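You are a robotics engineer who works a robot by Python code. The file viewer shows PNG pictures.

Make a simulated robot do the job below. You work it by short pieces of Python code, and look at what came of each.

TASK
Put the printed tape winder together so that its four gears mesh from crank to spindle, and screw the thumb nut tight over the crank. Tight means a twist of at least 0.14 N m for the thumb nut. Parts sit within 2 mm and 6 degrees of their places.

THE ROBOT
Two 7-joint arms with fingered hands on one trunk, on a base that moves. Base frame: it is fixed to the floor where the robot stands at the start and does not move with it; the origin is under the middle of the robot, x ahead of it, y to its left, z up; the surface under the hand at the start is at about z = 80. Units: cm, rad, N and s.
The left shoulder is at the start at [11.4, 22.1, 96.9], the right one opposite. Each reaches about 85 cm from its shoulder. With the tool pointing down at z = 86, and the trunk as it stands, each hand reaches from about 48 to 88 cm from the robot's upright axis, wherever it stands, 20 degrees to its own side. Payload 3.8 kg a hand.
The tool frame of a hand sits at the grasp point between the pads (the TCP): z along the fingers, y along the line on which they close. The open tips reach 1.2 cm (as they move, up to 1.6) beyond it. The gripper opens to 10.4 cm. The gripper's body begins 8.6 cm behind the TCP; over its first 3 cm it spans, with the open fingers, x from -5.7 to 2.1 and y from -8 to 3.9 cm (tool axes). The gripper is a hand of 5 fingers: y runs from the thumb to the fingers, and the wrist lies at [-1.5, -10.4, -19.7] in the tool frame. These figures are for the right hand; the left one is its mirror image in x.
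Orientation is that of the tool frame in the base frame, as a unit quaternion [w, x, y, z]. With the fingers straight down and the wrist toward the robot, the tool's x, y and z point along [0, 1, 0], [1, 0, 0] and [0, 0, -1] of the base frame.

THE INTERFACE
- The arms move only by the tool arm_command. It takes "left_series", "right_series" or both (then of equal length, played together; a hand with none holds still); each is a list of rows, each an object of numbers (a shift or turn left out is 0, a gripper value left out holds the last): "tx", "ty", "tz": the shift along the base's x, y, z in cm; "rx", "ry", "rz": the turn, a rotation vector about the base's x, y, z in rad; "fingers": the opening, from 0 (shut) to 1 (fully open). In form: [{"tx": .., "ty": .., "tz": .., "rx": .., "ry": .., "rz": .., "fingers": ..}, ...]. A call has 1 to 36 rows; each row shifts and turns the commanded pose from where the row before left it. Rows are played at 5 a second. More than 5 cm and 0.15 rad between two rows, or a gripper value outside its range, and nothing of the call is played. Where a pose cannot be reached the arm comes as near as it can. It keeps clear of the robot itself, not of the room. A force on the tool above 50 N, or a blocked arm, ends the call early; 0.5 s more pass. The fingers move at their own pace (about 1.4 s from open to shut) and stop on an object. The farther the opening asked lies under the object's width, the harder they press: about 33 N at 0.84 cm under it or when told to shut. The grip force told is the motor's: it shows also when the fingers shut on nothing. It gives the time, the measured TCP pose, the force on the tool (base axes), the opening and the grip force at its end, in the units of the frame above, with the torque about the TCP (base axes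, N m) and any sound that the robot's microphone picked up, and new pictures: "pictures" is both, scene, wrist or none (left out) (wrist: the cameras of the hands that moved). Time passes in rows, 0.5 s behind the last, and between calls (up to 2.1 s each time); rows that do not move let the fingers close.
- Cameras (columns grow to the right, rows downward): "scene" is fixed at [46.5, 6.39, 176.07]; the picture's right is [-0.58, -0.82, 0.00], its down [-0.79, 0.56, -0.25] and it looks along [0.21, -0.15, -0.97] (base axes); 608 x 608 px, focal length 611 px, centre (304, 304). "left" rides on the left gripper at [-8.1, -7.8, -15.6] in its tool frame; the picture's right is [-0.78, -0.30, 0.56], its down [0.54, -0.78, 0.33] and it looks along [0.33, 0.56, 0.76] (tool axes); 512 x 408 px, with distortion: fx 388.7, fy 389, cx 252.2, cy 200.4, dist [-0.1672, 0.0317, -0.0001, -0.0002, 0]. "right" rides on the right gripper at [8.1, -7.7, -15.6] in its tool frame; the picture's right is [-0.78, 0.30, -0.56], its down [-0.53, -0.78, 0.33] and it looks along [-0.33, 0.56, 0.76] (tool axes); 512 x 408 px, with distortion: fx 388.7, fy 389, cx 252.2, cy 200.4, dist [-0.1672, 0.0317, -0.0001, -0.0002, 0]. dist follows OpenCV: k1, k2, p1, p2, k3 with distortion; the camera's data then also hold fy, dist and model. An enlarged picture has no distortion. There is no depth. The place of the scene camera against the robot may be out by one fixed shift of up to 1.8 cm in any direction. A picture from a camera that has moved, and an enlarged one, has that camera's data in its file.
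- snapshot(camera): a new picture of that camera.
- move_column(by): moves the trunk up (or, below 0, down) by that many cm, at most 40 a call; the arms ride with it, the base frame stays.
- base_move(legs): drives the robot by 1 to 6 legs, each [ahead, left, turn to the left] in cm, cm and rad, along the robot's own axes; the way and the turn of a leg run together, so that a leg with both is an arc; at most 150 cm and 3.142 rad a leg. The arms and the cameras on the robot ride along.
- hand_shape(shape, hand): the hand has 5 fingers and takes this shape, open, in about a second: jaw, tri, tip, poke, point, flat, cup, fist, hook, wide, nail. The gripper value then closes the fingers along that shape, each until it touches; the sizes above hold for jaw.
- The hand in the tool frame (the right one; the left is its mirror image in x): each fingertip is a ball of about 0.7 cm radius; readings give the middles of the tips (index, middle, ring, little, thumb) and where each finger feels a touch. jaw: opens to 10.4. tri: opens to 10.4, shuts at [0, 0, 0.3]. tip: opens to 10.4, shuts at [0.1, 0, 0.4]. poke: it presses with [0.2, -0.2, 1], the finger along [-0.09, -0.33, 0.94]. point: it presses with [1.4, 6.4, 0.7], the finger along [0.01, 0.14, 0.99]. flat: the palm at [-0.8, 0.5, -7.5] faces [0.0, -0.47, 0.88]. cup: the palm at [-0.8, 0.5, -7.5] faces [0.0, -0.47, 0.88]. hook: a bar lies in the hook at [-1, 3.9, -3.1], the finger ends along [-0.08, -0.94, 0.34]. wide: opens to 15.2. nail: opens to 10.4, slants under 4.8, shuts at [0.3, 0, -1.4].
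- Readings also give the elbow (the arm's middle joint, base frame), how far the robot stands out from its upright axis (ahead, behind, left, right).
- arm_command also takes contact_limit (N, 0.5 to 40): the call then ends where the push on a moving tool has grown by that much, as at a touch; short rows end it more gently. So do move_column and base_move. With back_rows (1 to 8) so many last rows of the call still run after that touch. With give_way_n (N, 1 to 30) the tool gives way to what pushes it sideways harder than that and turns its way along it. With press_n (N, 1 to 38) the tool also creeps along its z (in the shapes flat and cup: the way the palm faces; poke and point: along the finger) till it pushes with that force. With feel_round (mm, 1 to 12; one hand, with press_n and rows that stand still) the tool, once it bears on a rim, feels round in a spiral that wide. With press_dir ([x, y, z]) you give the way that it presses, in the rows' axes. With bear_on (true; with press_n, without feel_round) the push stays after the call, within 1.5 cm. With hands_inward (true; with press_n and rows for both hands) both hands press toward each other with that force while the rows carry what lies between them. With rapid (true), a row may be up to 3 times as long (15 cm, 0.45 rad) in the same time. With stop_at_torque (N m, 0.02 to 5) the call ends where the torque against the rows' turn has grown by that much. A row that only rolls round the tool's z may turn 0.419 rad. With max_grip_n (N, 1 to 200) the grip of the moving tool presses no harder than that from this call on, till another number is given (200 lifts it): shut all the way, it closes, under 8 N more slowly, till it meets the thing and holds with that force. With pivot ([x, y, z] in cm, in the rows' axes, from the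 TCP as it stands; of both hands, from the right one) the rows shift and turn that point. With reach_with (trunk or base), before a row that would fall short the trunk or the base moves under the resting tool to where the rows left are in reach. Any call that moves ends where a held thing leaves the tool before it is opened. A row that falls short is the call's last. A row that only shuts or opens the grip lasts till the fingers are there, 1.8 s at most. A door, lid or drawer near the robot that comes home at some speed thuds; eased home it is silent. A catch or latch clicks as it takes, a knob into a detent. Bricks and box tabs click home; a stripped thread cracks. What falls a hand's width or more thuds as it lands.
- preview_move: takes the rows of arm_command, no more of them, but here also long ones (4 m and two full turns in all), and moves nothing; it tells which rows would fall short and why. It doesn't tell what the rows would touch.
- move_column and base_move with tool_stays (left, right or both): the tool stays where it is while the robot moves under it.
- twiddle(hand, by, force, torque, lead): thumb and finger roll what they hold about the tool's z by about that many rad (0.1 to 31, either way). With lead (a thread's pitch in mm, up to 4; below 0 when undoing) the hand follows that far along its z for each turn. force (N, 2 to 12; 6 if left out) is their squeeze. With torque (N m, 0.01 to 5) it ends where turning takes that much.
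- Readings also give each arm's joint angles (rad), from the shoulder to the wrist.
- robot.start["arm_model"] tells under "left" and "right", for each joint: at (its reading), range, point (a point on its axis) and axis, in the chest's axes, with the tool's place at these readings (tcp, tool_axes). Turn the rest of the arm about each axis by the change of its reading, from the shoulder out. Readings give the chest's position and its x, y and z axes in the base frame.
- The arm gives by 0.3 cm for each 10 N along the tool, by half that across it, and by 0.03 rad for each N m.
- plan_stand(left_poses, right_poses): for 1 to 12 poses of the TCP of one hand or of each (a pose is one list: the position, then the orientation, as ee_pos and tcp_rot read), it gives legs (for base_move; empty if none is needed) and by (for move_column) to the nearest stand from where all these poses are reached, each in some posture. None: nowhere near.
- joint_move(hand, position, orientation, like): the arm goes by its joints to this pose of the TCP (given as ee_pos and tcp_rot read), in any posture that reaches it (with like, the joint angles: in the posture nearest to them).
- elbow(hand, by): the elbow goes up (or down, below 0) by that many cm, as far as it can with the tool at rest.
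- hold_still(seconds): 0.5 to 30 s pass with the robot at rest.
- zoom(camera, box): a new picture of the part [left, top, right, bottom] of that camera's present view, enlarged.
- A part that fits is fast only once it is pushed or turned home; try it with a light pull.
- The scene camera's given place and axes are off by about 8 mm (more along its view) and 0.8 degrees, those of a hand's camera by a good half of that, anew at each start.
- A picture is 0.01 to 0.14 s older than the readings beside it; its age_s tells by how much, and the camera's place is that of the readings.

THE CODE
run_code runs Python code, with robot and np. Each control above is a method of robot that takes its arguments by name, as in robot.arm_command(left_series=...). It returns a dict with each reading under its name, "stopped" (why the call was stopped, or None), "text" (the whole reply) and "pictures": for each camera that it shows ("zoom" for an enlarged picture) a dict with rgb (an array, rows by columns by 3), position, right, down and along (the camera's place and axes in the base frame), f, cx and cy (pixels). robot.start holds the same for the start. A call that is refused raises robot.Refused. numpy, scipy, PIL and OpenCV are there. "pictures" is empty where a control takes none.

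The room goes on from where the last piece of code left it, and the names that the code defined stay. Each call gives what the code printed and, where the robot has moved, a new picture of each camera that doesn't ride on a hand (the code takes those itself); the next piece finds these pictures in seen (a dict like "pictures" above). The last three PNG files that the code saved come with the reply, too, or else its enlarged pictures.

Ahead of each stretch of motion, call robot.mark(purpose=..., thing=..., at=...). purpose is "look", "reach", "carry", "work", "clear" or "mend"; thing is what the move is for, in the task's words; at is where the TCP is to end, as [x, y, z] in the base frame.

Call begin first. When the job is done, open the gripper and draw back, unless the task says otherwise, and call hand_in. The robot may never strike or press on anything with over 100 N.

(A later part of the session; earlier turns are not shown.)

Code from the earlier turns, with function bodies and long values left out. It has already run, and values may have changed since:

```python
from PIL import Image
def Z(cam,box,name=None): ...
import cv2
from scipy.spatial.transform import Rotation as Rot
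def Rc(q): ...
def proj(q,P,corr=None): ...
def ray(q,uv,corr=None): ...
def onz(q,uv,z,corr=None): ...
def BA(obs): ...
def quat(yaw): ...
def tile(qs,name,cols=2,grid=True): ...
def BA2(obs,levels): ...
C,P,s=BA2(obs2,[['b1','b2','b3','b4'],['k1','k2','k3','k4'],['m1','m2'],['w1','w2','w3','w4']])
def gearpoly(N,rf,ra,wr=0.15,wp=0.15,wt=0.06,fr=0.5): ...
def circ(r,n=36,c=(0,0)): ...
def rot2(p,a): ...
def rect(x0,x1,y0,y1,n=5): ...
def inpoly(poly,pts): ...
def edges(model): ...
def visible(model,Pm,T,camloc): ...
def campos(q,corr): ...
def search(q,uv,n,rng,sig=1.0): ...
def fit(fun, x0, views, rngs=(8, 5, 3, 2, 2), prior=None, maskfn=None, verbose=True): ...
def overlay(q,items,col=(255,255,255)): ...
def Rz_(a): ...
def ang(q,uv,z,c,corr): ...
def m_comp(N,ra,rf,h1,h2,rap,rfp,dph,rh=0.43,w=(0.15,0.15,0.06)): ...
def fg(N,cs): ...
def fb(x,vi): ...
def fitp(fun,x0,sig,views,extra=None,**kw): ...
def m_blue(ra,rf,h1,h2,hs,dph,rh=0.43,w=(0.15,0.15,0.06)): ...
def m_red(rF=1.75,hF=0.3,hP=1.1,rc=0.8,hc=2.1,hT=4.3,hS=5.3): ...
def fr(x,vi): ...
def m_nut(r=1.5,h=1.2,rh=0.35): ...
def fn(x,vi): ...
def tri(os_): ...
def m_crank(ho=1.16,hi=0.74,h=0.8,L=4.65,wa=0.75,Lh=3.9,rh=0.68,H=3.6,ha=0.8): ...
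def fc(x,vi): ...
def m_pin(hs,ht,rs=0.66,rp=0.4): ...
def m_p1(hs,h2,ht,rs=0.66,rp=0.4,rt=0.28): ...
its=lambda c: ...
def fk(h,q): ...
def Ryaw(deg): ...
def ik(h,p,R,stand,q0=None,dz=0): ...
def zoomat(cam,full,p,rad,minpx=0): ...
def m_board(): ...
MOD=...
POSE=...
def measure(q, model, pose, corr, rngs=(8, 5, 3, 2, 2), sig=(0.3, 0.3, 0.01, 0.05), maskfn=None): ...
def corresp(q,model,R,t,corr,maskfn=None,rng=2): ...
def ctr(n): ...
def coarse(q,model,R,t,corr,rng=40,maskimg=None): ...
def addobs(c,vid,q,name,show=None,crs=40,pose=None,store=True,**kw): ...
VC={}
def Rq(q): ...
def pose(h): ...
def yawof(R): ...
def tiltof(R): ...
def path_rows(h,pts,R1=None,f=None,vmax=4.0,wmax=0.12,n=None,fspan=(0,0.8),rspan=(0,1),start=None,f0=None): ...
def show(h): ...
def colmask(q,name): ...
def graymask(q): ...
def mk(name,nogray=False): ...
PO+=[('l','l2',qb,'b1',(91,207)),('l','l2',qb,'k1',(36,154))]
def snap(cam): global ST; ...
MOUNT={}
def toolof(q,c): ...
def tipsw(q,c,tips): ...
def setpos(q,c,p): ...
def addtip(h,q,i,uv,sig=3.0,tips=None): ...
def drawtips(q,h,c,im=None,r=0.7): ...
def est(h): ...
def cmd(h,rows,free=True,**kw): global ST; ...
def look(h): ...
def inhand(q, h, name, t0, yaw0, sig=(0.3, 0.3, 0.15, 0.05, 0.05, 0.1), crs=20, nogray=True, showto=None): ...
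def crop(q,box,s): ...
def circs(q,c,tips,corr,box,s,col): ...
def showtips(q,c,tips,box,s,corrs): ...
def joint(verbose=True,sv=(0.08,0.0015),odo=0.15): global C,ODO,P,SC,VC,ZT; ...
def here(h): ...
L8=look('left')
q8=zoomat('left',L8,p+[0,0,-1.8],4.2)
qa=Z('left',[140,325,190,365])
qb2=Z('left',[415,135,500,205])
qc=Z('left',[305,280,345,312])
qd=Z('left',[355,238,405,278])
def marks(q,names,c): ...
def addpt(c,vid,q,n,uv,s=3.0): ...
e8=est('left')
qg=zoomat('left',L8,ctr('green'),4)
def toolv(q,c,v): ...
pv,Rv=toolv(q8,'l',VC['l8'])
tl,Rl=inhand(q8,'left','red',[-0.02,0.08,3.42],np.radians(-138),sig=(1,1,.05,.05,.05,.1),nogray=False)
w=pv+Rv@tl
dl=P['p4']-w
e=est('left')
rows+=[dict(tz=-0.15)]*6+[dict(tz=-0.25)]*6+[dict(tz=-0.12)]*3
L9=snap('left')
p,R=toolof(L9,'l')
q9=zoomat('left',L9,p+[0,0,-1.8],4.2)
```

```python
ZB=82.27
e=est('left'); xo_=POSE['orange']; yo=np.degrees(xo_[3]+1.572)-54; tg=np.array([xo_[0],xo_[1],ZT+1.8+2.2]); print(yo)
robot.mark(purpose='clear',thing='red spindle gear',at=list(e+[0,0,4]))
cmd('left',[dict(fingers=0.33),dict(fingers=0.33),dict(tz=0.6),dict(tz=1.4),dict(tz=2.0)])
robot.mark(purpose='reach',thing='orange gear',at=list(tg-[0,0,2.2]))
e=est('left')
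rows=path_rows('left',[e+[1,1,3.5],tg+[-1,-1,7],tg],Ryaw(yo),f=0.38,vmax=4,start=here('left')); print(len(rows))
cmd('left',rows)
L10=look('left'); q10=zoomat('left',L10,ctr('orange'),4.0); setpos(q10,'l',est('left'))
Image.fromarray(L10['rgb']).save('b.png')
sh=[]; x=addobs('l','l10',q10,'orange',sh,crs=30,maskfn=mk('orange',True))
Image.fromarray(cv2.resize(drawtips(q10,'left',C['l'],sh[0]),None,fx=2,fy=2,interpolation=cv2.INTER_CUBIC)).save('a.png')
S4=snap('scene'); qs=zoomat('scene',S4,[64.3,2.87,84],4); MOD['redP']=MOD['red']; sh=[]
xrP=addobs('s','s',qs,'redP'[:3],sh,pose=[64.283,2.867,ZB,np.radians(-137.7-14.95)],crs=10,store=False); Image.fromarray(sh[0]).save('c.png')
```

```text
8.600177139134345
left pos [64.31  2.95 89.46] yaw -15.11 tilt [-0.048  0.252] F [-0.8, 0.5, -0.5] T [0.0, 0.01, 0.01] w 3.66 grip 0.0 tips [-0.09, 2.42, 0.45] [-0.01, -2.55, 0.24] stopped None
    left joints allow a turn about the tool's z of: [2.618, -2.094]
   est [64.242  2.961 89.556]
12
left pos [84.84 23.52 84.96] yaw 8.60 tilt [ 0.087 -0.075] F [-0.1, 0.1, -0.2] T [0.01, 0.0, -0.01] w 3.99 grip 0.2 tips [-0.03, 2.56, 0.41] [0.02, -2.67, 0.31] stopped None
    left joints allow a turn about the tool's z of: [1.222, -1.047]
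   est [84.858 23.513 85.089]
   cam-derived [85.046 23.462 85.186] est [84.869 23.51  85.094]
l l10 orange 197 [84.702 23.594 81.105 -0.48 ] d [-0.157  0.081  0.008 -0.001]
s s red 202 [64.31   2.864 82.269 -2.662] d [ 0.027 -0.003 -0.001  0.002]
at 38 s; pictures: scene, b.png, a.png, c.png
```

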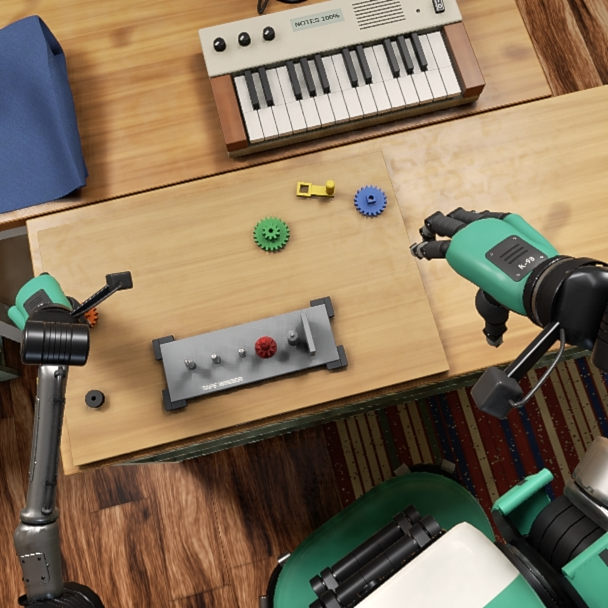

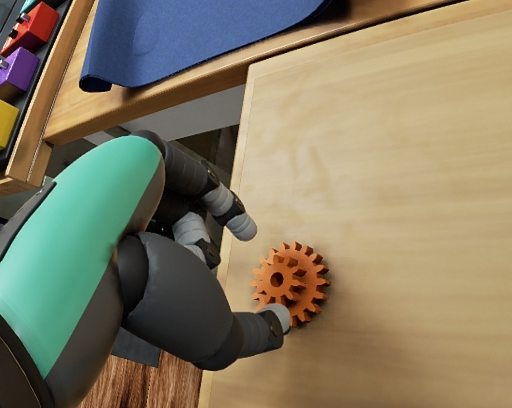

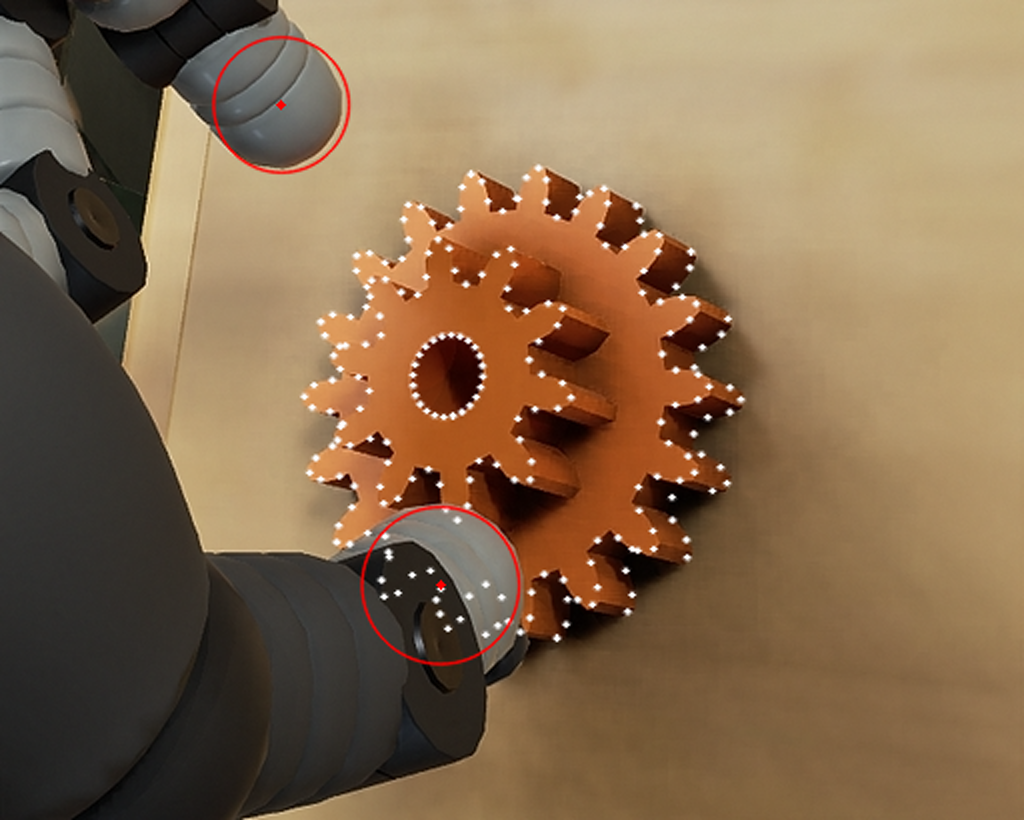

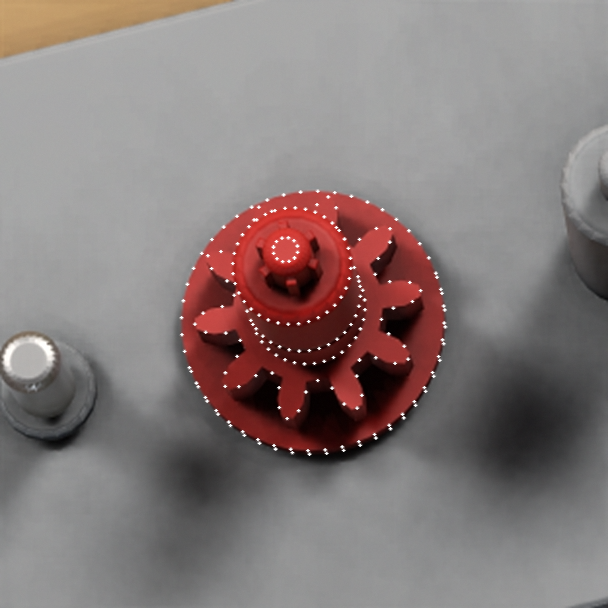

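```python
xf=addobs('l','l10',q10,'orange',pose=x,crs=0,maskfn=mk('orange',True),store=False,sig=(1,1,1,.05))
e=est('left'); R=pose('left')[1]
dz=0.5*(xf[2]-x[2]); xy=(x[:2]+xf[:2])/2
tg=np.r_[xy,ZT+dz+1.78]-R@np.array([-0.03,0.0,0]); print(tg,tg-e)
robot.mark(purpose='reach',thing='orange gear',at=list(tg))
rows=path_rows('left',[np.r_[tg[:2],e[2]-0.8],tg],n=5,start=here('left'))
cmd('left',rows,contact_limit=4)
L11=look('left'); p,R=toolof(L11,'l'); q11=zoomat('left',L11,p+[0,0,-1.0],3.6)
tl,Rl=inhand(q11,'left','orange',[0,0,1.78],x[3]-np.radians(yo),sig=(1,1,.2,.003,.003,.1),showto='a.png')
```

```text
l l10 orange 197 [84.658 23.535 81.229 -0.48 ] d [-0.044 -0.059  0.124  0.   ]
[84.675 23.594 82.939] [-0.193  0.084 -2.155]
left pos [84.79 23.61 82.87] yaw 8.60 tilt [ 0.087 -0.075] F [-0.1, 1.0, 2.1] T [0.01, -0.01, -0.03] w 3.97 grip 0.0 tips [-0.03, 2.56, 0.41] [0.02, -2.67, 0.31] stopped None
    left_touch: [[-0.07, 2.42, 0.91], -, -, -, [-0.24, -2.37, 0.89]]
    left joints allow a turn about the tool's z of: [1.396, -1.047]
   est [84.681 23.595 82.935]
   cam-derived [84.885 23.542 83.042] est [84.691 23.592 82.941]
n [192] rms 0.37
orange in tool [-0.04  -0.054  1.745] axis in tool [ 0.002  0.003 -1.   ] rel yaw -36.12 world [84.846 23.5   81.296] axis [-0.002 -0.001  1.   ]
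at 39 s; pictures: scene, a.png
```

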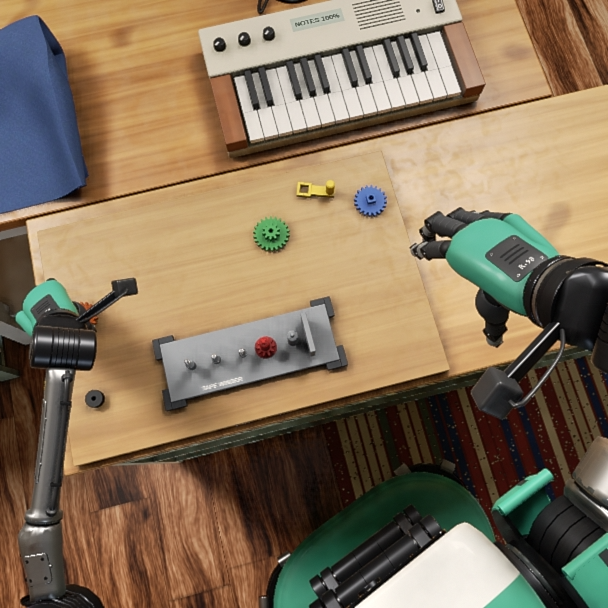

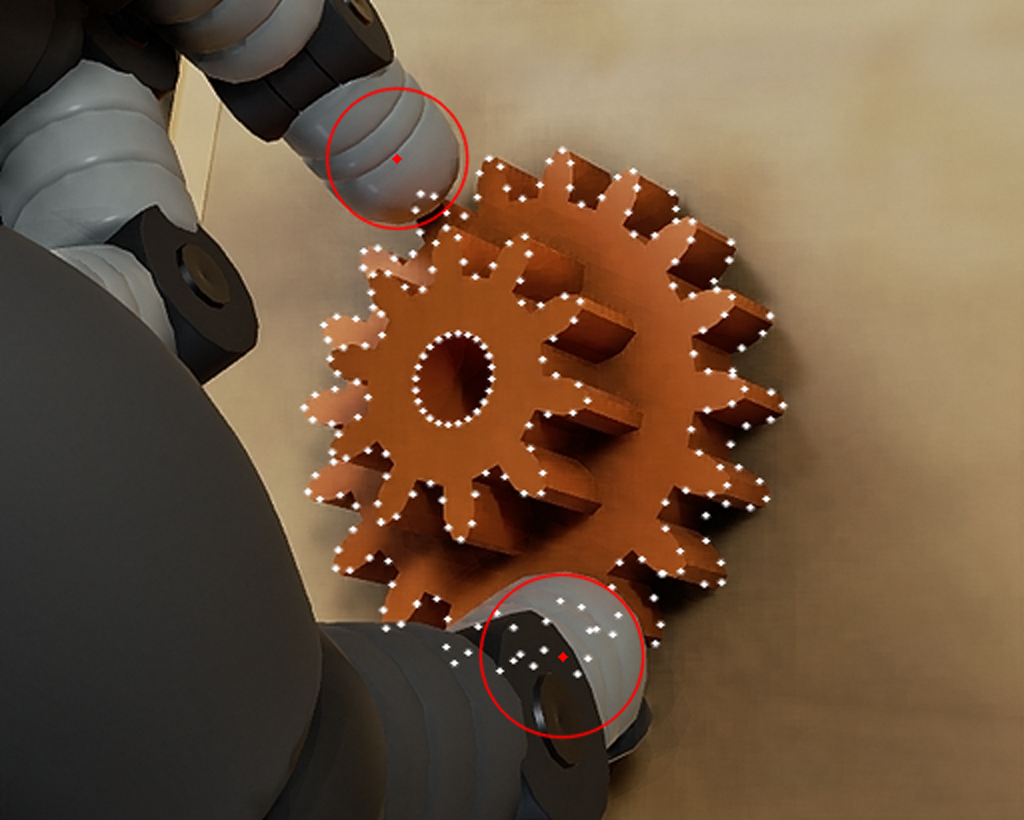

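```python
cmd('left',[dict(tz=0.06,fingers=0.33),dict(fingers=0.0)],max_grip_n=12)
L12=look('left'); p,R=toolof(L12,'l'); q12=zoomat('left',L12,p+[0,0,-1.0],3.6)
tl,Rl=inhand(q12,'left','orange',[0,0,1.78],np.radians(-36.1),sig=(1,1,.1,.03,.03,.1),showto='a.png')
```

```text
left pos [84.66 23.58 83.12] yaw 8.60 tilt [ 0.087 -0.075] F [0.1, -0.4, 1.9] T [-0.06, -0.06, 0.0] w 3.26 grip 5.3 tips [-0.13, 2.19, 0.42] [-0.01, -2.31, 0.31] stopped None
    left_touch: [[0.0, 2.11, 1.1], -, -, -, [0.3, -2.47, 1.07]]
    left joints allow a turn about the tool's z of: [1.396, -1.047]
   est [84.69  23.591 83.006]
   cam-derived [84.827 23.538 83.037] est [84.696 23.589 83.008]
n [184] rms 0.33
orange in tool [-0.125 -0.158  1.791] axis in tool [ 0.006  0.009 -1.   ] rel yaw -34.66 world [84.694 23.396 81.245] axis [0.006 0.004 1.   ]
at 40 s; pictures: scene, a.png
```

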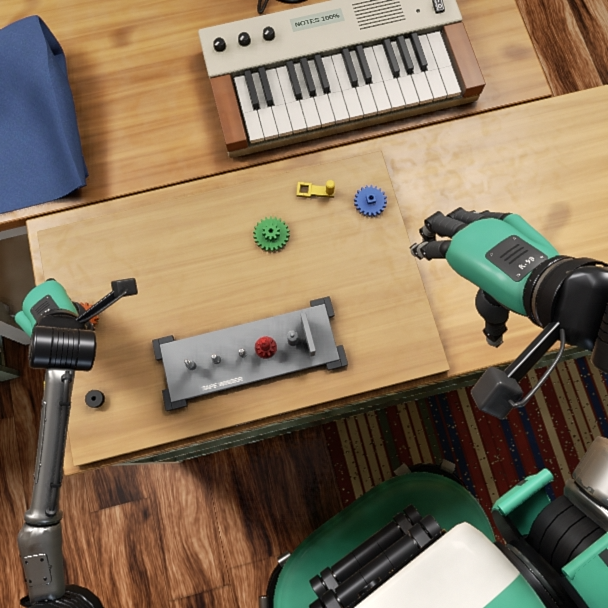

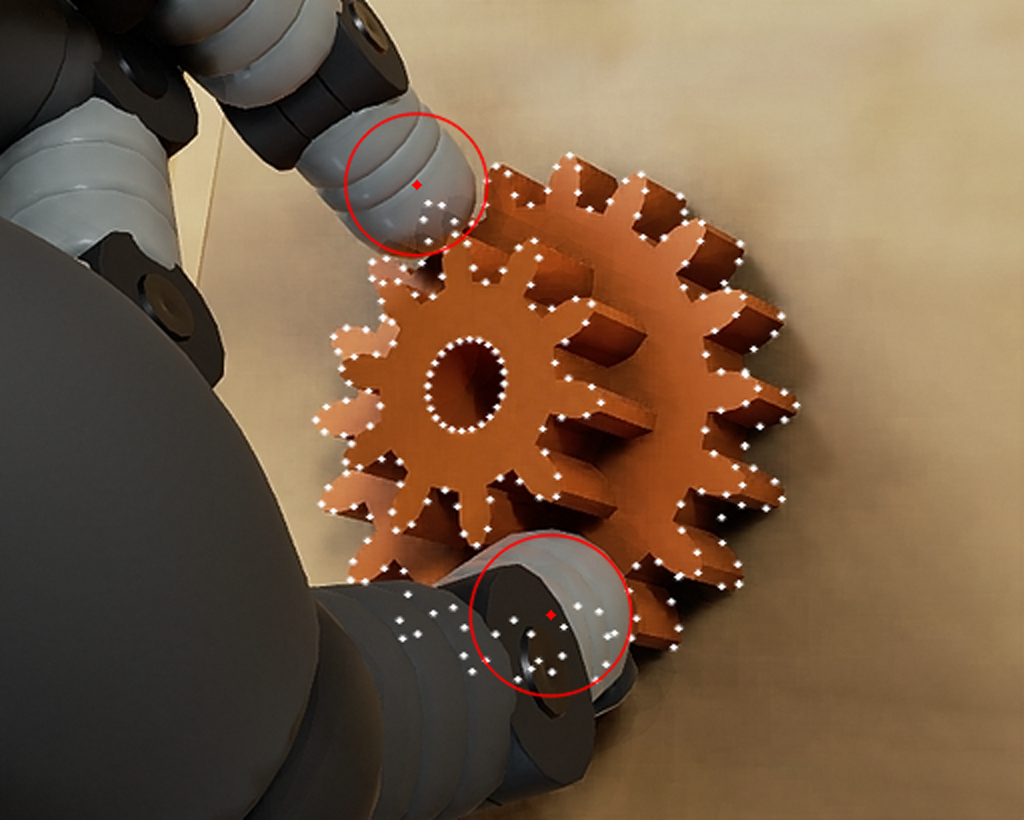

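```python
p,R=pose('left'); d=R@np.array([-0.05,-0.08,0])
robot.mark(purpose='mend',thing='orange gear',at=list(est('left')+[d[0],d[1],0.18]))
cmd('left',[dict(fingers=0.36,tz=0.06),dict(tx=float(d[0]),ty=float(d[1]),tz=0.12),dict(fingers=0.33),dict(fingers=0.0)],max_grip_n=12)
L12=look('left'); p,R=toolof(L12,'l'); q12=zoomat('left',L12,p+[0,0,-1.0],3.6)
tl,Rl=inhand(q12,'left','orange',[0,0,1.95],np.radians(-35),sig=(1,1,.1,.03,.03,.1),showto='a.png')
```

```text
left pos [84.69 23.5  83.18] yaw 8.60 tilt [ 0.087 -0.075] F [-0.5, 0.1, -0.2] T [-0.01, 0.0, 0.01] w 3.26 grip 12.1 tips [-0.07, 2.25, 0.37] [0.04, -2.25, 0.19] stopped None
    left_mean force: [0.34, -0.04, -0.24]
    left_touch: [[0.13, 2.43, 1.1], -, -, -, [0.42, -2.45, 1.1]]
    right_mean force: [-0.09, -0.02, 0.12]
    left joints allow a turn about the tool's z of: [1.396, -1.222]
   est [84.627 23.526 83.187]
   cam-derived [84.693 23.596 83.277] est [84.63  23.529 83.191]
n [180] rms 0.31
orange in tool [-0.022 -0.019  1.864] axis in tool [-0.007  0.008 -1.   ] rel yaw -33.80 world [84.685 23.578 81.413] axis [ 0.005 -0.009  1.   ]
at 42 s; pictures: scene, a.png
```

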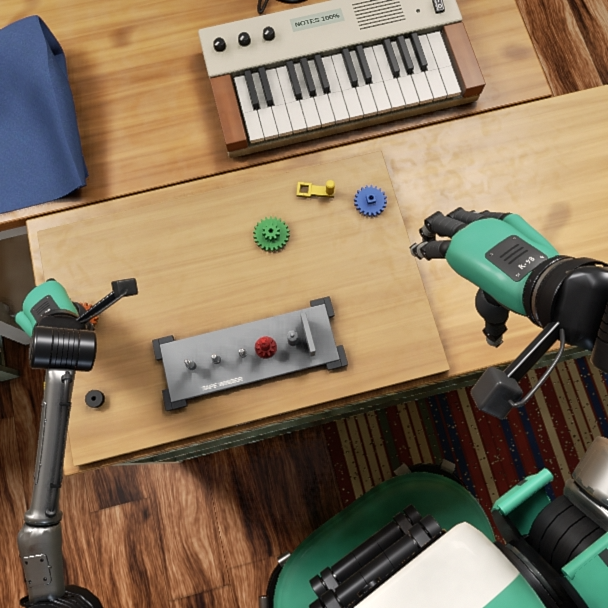

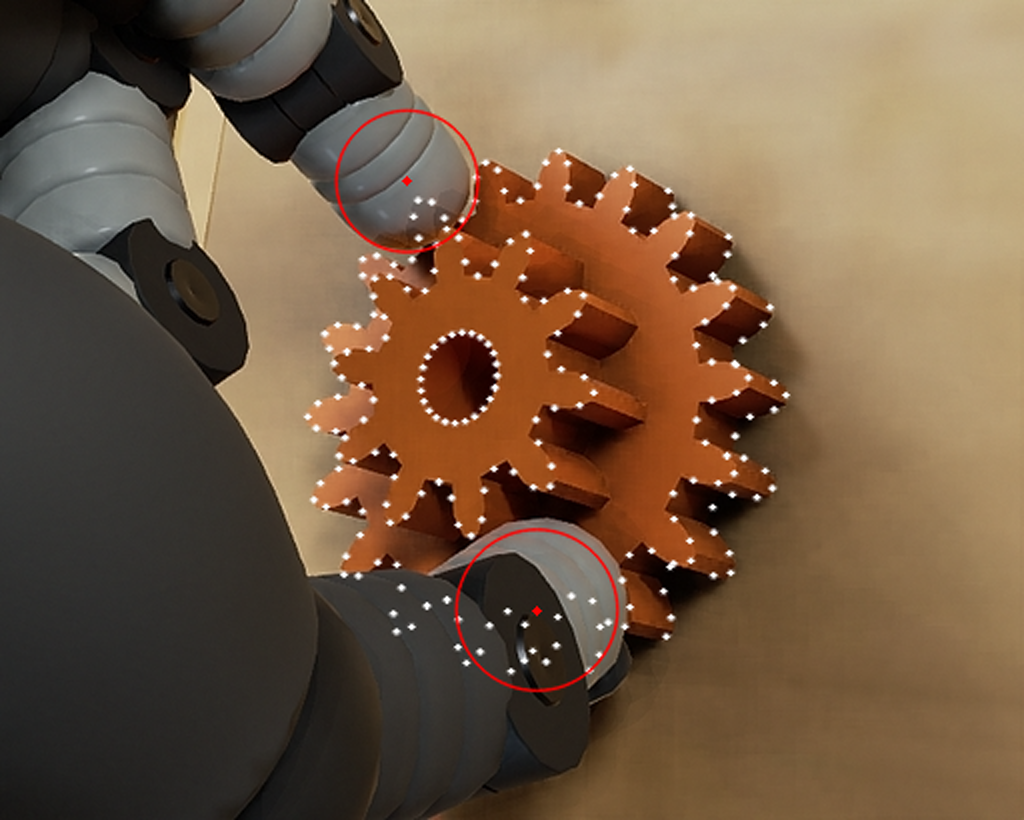

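```python
robot.mark(purpose='mend',thing='orange gear',at=list(est('left')+[0,0,0.07]))
cmd('left',[dict(fingers=0.37),dict(tz=0.12),dict(tz=0.13),dict(),dict(fingers=0.26),dict(fingers=0.26),dict(tz=-0.18),dict(),dict(fingers=0.0)],max_grip_n=12)
L12=look('left'); p,R=toolof(L12,'l'); q12=zoomat('left',L12,p+[0,0,-1.0],3.6)
tl,Rl=inhand(q12,'left','orange',[0,0,1.95],np.radians(-35),sig=(1,1,.1,.03,.03,.1),showto='a.png')
```

```text
left pos [84.67 23.61 83.32] yaw 8.60 tilt [ 0.099 -0.236] F [-0.4, -0.3, 3.4] T [0.01, -0.01, 0.04] w 2.3 grip 12.0 tips [-0.11, 1.66, 0.36] [0.02, -1.63, 0.17] stopped None
    left_mean force: [0.21, 0.28, 2.95]
    left_touch: [[-0.06, 1.43, 0.54], -, -, -, [-0.03, -1.35, 0.41]]
    right_mean force: [0.07, -0.45, -0.06]
    left joints allow a turn about the tool's z of: [1.396, -1.222]
   est [84.632 23.533 83.263]
   cam-derived [84.591 23.52  83.566] est [84.63  23.532 83.275]
n [160] rms 0.37
orange in tool [-0.047  0.028  2.147] axis in tool [ 0.005  0.011 -1.   ] rel yaw -37.44 world [84.634 23.482 81.419] axis [0.006 0.004 1.   ]
at 46 s; pictures: scene, a.png
```

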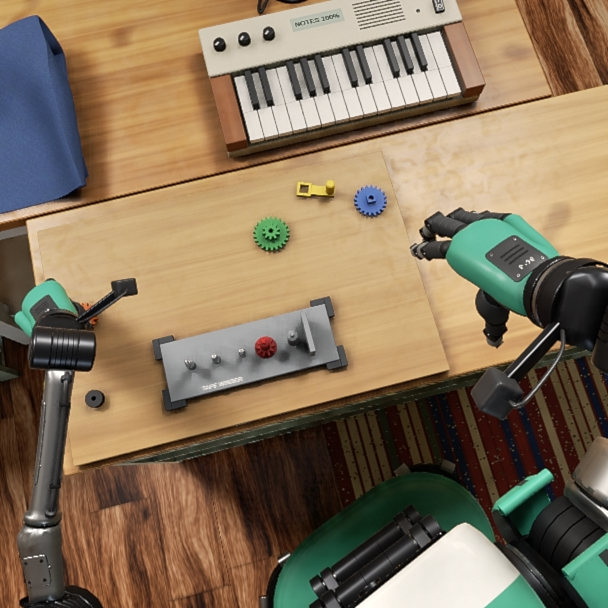

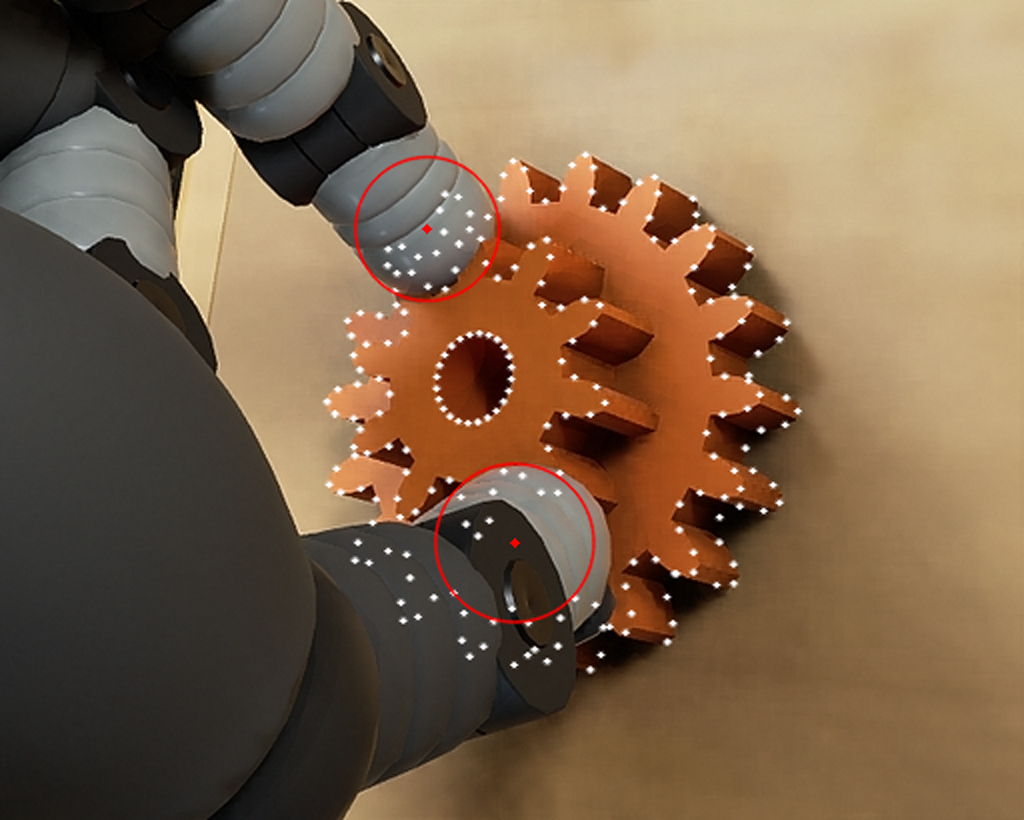

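```python
robot.mark(purpose='mend',thing='orange gear',at=list(est('left')+[0,0,-0.25]))
cmd('left',[dict(fingers=0.25),dict(fingers=0.25),dict(tz=-0.15),dict(tz=-0.13),dict(),dict()])
L12=look('left'); p,R=toolof(L12,'l'); q12=zoomat('left',L12,p+[0,0,-1.0],3.6)
tl,Rl=inhand(q12,'left','orange',[0,0,1.9],np.radians(-37),sig=(1,1,.2,.003,.003,.1),showto='a.png')
```

```text
left pos [84.66 23.65 83.2 ] yaw 8.60 tilt [ 0.087 -0.075] F [-0.2, 0.8, 4.5] T [0.02, 0.06, 0.0] w 2.57 grip 0.0 tips [-0.22, 1.87, 0.45] [0.02, -1.84, 0.34] stopped None
    left_mean force: [-0.07, 0.21, 4.09]
    left_touch: [[-0.25, 1.7, 0.69], -, -, -, [-0.16, -2.01, 0.81]]
    right_mean force: [-0.08, -0.17, 0.1]
    left joints allow a turn about the tool's z of: [1.396, -1.222]
   est [84.631 23.536 83.003]
   cam-derived [84.672 23.481 83.322] est [84.633 23.534 83.014]
n [174] rms 0.37
orange in tool [-0.041  0.066  1.992] axis in tool [ 0.001  0.003 -1.   ] rel yaw -37.59 world [84.751 23.456 81.331] axis [-0.001 -0.001  1.   ]
at 48 s; pictures: scene, a.png
```

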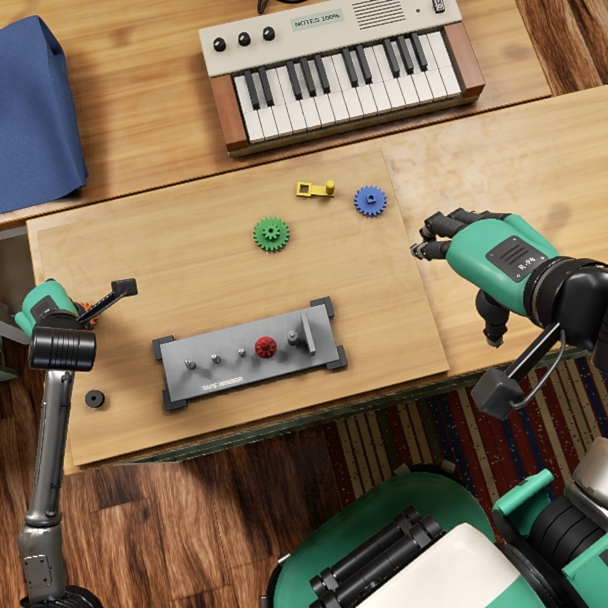

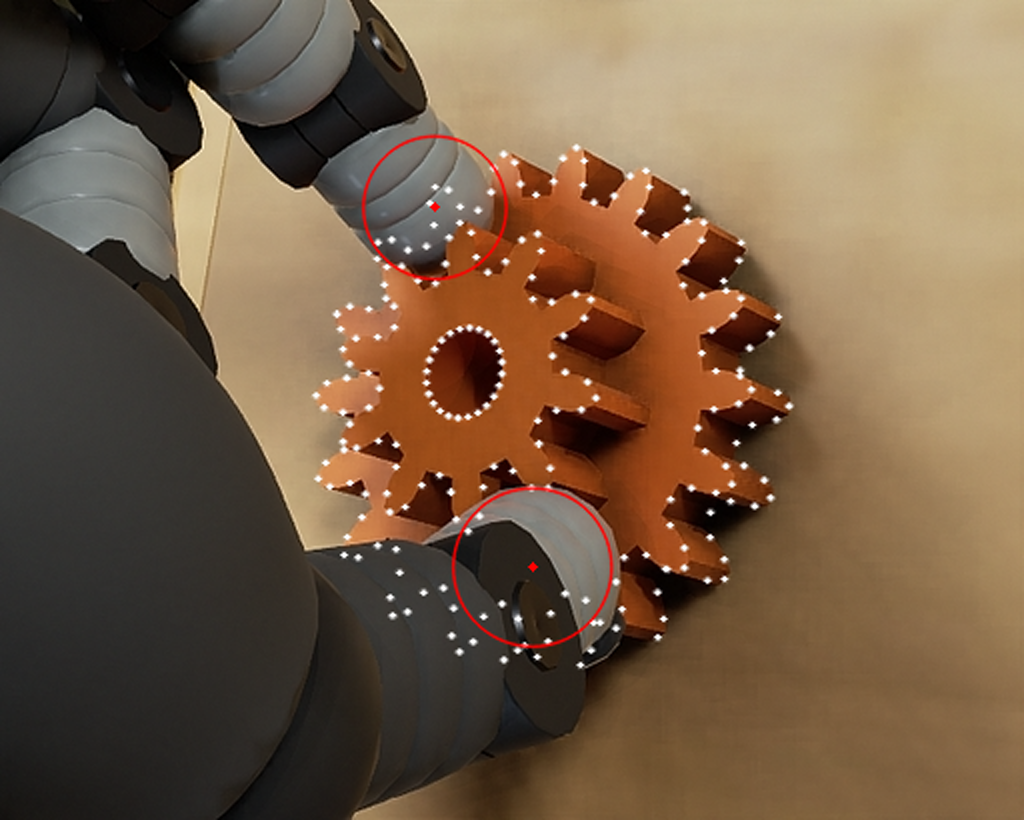

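```python
cmd('left',[dict(fingers=0.0)],max_grip_n=8)
L12=look('left'); p,R=toolof(L12,'l'); q12=zoomat('left',L12,p+[0,0,-1.0],3.6)
tl,Rl=inhand(q12,'left','orange',[0,0,2.0],np.radians(-37),sig=(1,1,.2,.01,.01,.1),showto='a.png')
```

```text
left pos [84.47 23.51 83.15] yaw 8.60 tilt [ 0.099 -0.236] F [0.2, 0.0, 2.9] T [0.01, -0.08, -0.01] w 2.53 grip 8.6 tips [-0.09, 1.74, 0.48] [-0.01, -1.78, 0.1] stopped None
    left_mean force: [-0.27, 0.0, 4.2]
    left_touch: [[-0.14, 1.67, 0.61], -, -, -, [-0.1, -1.32, 0.31]]
    right_mean force: [0.11, 0.05, 0.03]
    left joints allow a turn about the tool's z of: [1.396, -1.222]
   est [84.627 23.534 83.019]
   cam-derived [84.724 23.508 83.312] est [84.63  23.533 83.028]
n [165] rms 0.34
orange in tool [0.026 0.063 1.973] axis in tool [ 0.003  0.01  -1.   ] rel yaw -37.50 world [84.795 23.549 81.339] axis [0.003 0.001 1.   ]
at 48 s; pictures: scene, a.png
```

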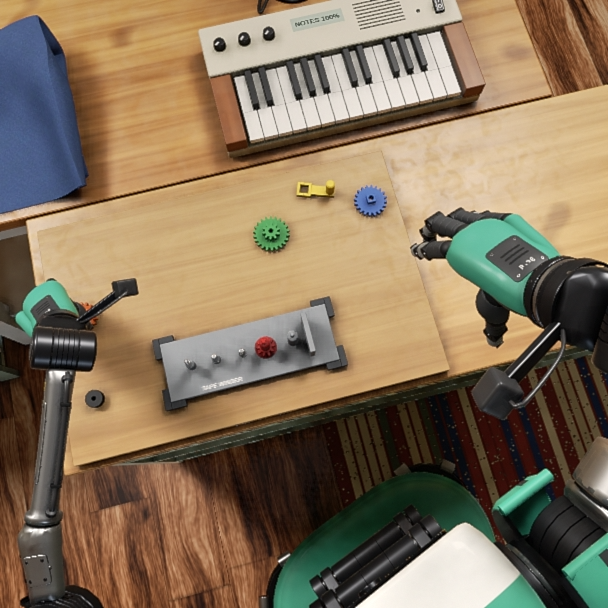

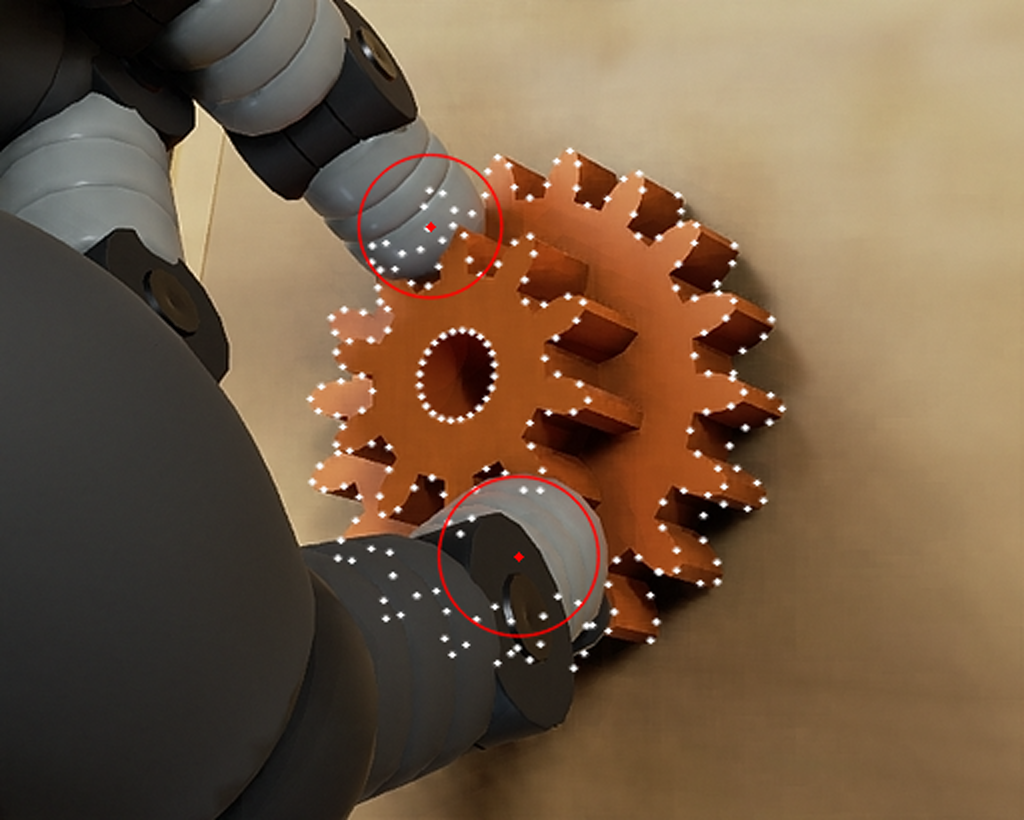

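```python
robot.mark(purpose='carry',thing='orange gear',at=[P['p3'][0],P['p3'][1],84.6])
cmd('left',[dict(tz=0.3),dict(tz=0.6),dict(tz=0.6)])
L13=look('left'); p,R=toolof(L13,'l'); q13=zoomat('left',L13,p+[0,0,-1.0],3.6)
tl,Rl=inhand(q13,'left','orange',[0,0,2.0],np.radians(-37.5),sig=(1,1,.2,.05,.05,.1),showto='a.png')
```

```text
left pos [84.62 23.49 84.31] yaw 8.60 tilt [ 0.087 -0.075] F [0.1, 0.5, 0.3] T [0.01, 0.02, 0.02] w 2.65 grip 3.4 tips [0.03, 1.78, 0.44] [0.02, -1.87, 0.19] stopped None
    left_touch: [[0.0, 1.38, 0.42], -, -, -, [-0.03, -1.37, 0.29]]
    left joints allow a turn about the tool's z of: [1.396, -1.047]
   est [84.63  23.531 84.521]
   cam-derived [84.65  23.458 84.38 ] est [84.631 23.529 84.517]
n [172] rms 0.35
orange in tool [0.071 0.031 1.969] axis in tool [-0.007  0.013 -1.   ] rel yaw -36.66 world [84.68  23.537 82.411] axis [ 0.009 -0.007  1.   ]
at 50 s; pictures: scene, a.png
```

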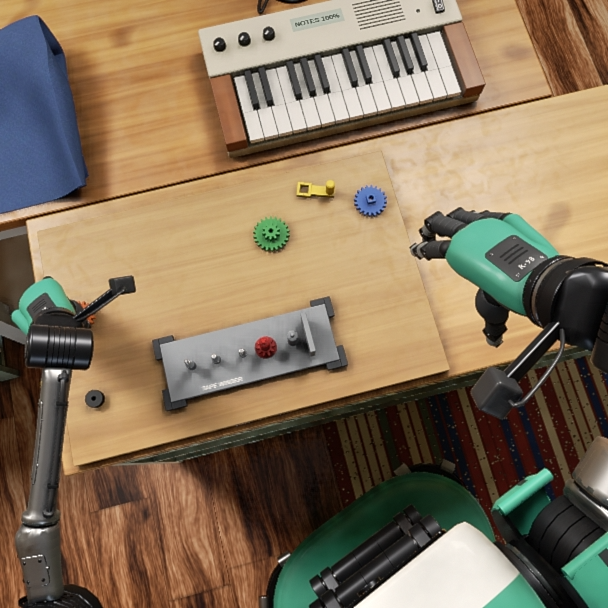

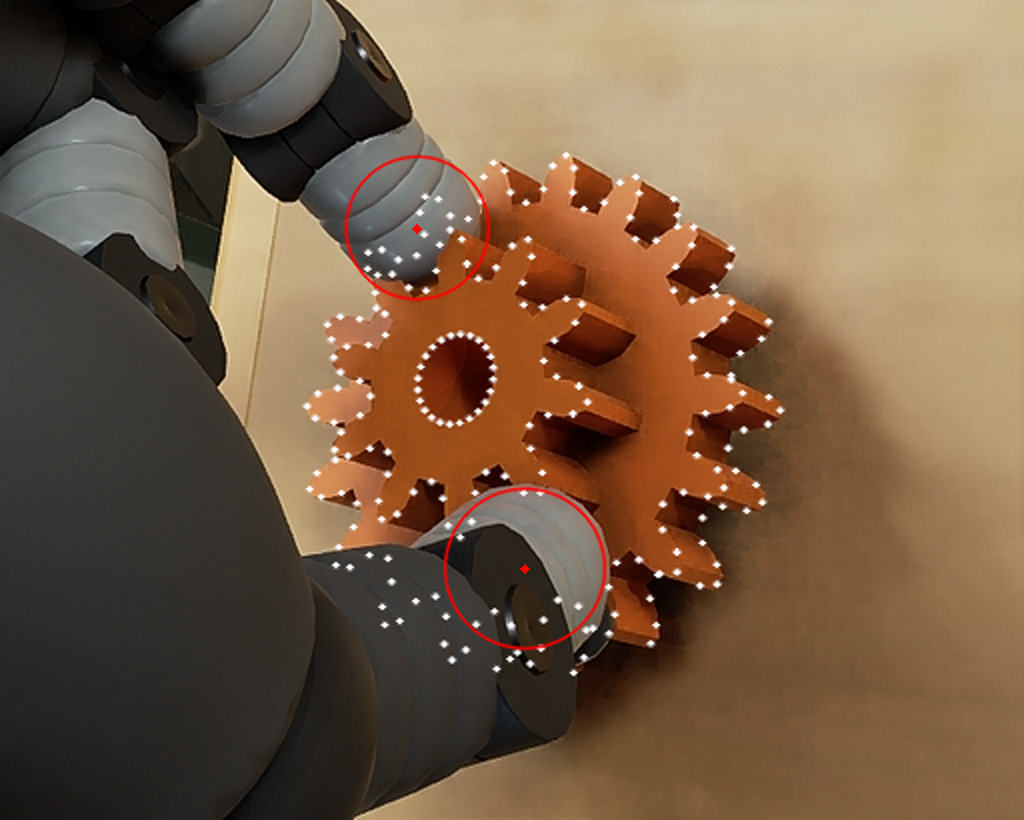

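```python
def meshphase(pa,pha,Na,pb,Nb):
    # gear a at pa has a tooth at angle pha (deg); returns a tooth angle (deg) for gear b at pb
    al=np.degrees(np.arctan2(pb[1]-pa[1],pb[0]-pa[0])); pa_=360/Na; da=(pha-al+pa_/2)%pa_-pa_/2
    return (al+180-da*Na/Nb+180/Nb)%(360/Nb)
ph=meshphase(P['p4'],np.degrees(xrP[3]),10,P['p3'],18); yw=ph+36.7-60; print(ph,yw)
e=est('left'); tg=np.r_[P['p3'][:2]+1.9*np.array([0.912,0.41]),P['p3'][2]+2.0+1.97]
rows=path_rows('left',[e+[0,-1,6],np.r_[tg[:2]+[6,2],92],tg],Ryaw(yw),vmax=2.6,wmax=0.08,start=here('left')); print(len(rows))
cmd('left',rows)
L14=look('left'); p,R=toolof(L14,'l'); q14=zoomat('left',L14,p+[0,0,-1.8],4.4)
Image.fromarray(L14['rgb']).save('b.png')
tl,Rl=inhand(q14,'left','orange',tl,np.radians(-36.7),sig=(1,1,.1,.05,.05,.1),showto='a.png',nogray=False)
print(proj(L14,[P['p3'],P['p2'],P['p1'],P['post']],C['l']))
```

```text
1.7566738263709567 -21.54332617362904
16
left pos [67.36  6.93 88.65] yaw -21.60 tilt [-0.159  0.03 ] F [-0.2, 0.1, -0.7] T [0.01, -0.02, 0.02] w 2.66 grip 3.6 tips [-0.01, 1.89, 0.4] [0.05, -1.97, 0.16] stopped None
    left_touch: [[0.0, 1.48, 0.43], -, -, -, [0.12, -1.4, 0.26]]
    left joints allow a turn about the tool's z of: [2.269, -2.269]
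   est [67.301  6.955 88.724]
   cam-derived [67.425  6.944 88.689] est [67.305  6.954 88.723]
n [175] rms 0.33
orange in tool [0.132 0.038 1.969] axis in tool [-0.013  0.015 -1.   ] rel yaw -38.51 world [67.514  7.05  86.72 ] axis [ 0.007 -0.016  1.   ]
[[321.135 292.793]
 [256.252 323.104]
 [188.641 347.84 ]
 [437.692 200.889]]
at 53 s; pictures: scene, b.png, a.png
```

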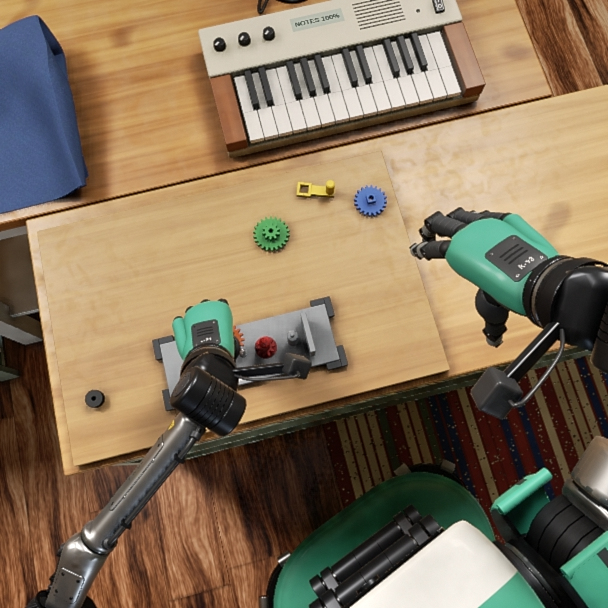

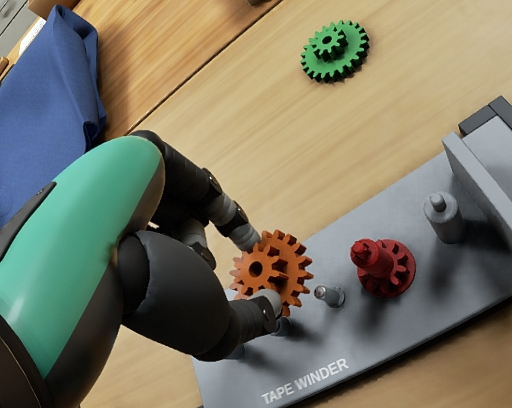

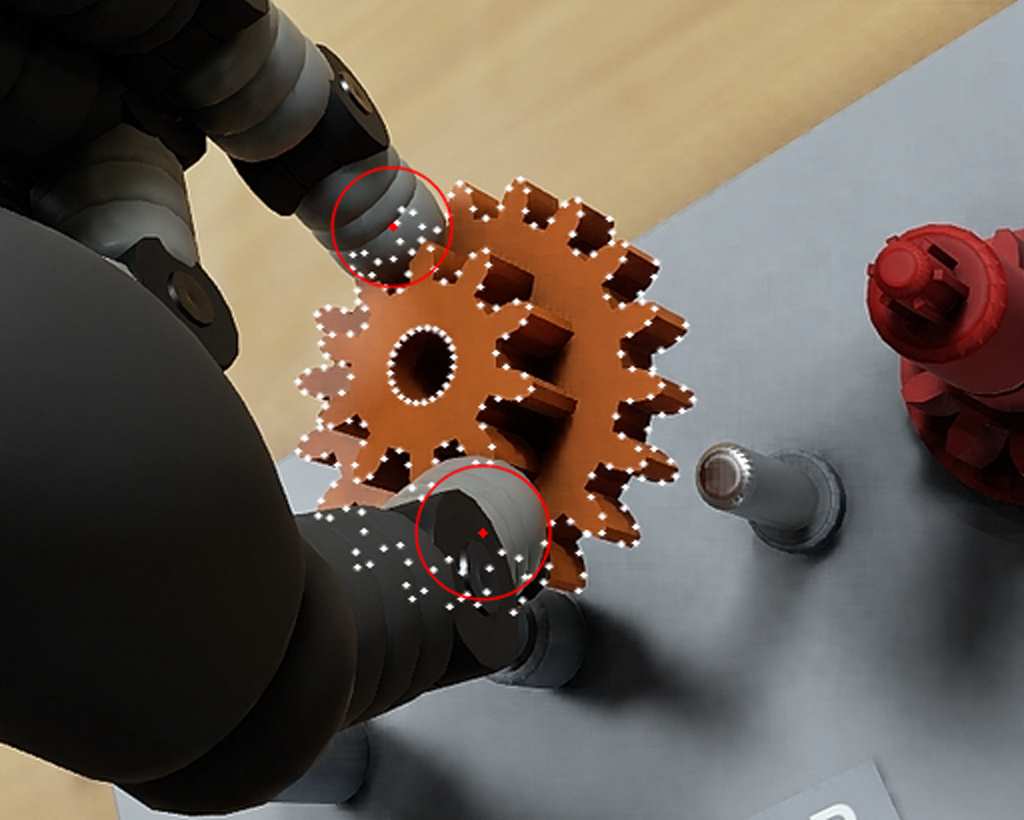

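```python
qp=zoomat('left',L14,P['p3'],0.9); qpo=zoomat('left',L14,P['post'],1.2); qg=zoomat('left',L14,ctr('green'),4); qr=zoomat('left',L14,[64.28,2.87,84.3],3.2)
e14=est('left')
for q in (qp,qpo,qg,qr,q14): setpos(q,'l',e14)
sh=[]
xg14=addobs('l','l14',qg,'green',sh,crs=30,store=False); xr14=addobs('l','l14',qr,'red',sh,pose=xrP,crs=20,store=False)
tile([marks(qp,['p3'],C['l']),marks(qpo,['post'],C['l'])]+sh,'a.png')
```

```text
l l14 green 243 [79.391 -8.36  81.107 -0.57 ] d [ 0.086 -0.038  0.011  0.   ]
l l14 red 180 [64.317  2.883 82.278 -2.658] d [0.007 0.019 0.009 0.004]
p3 [242.947 182.663]
post [236.805 195.596]
at 53 s; pictures: a.png
```

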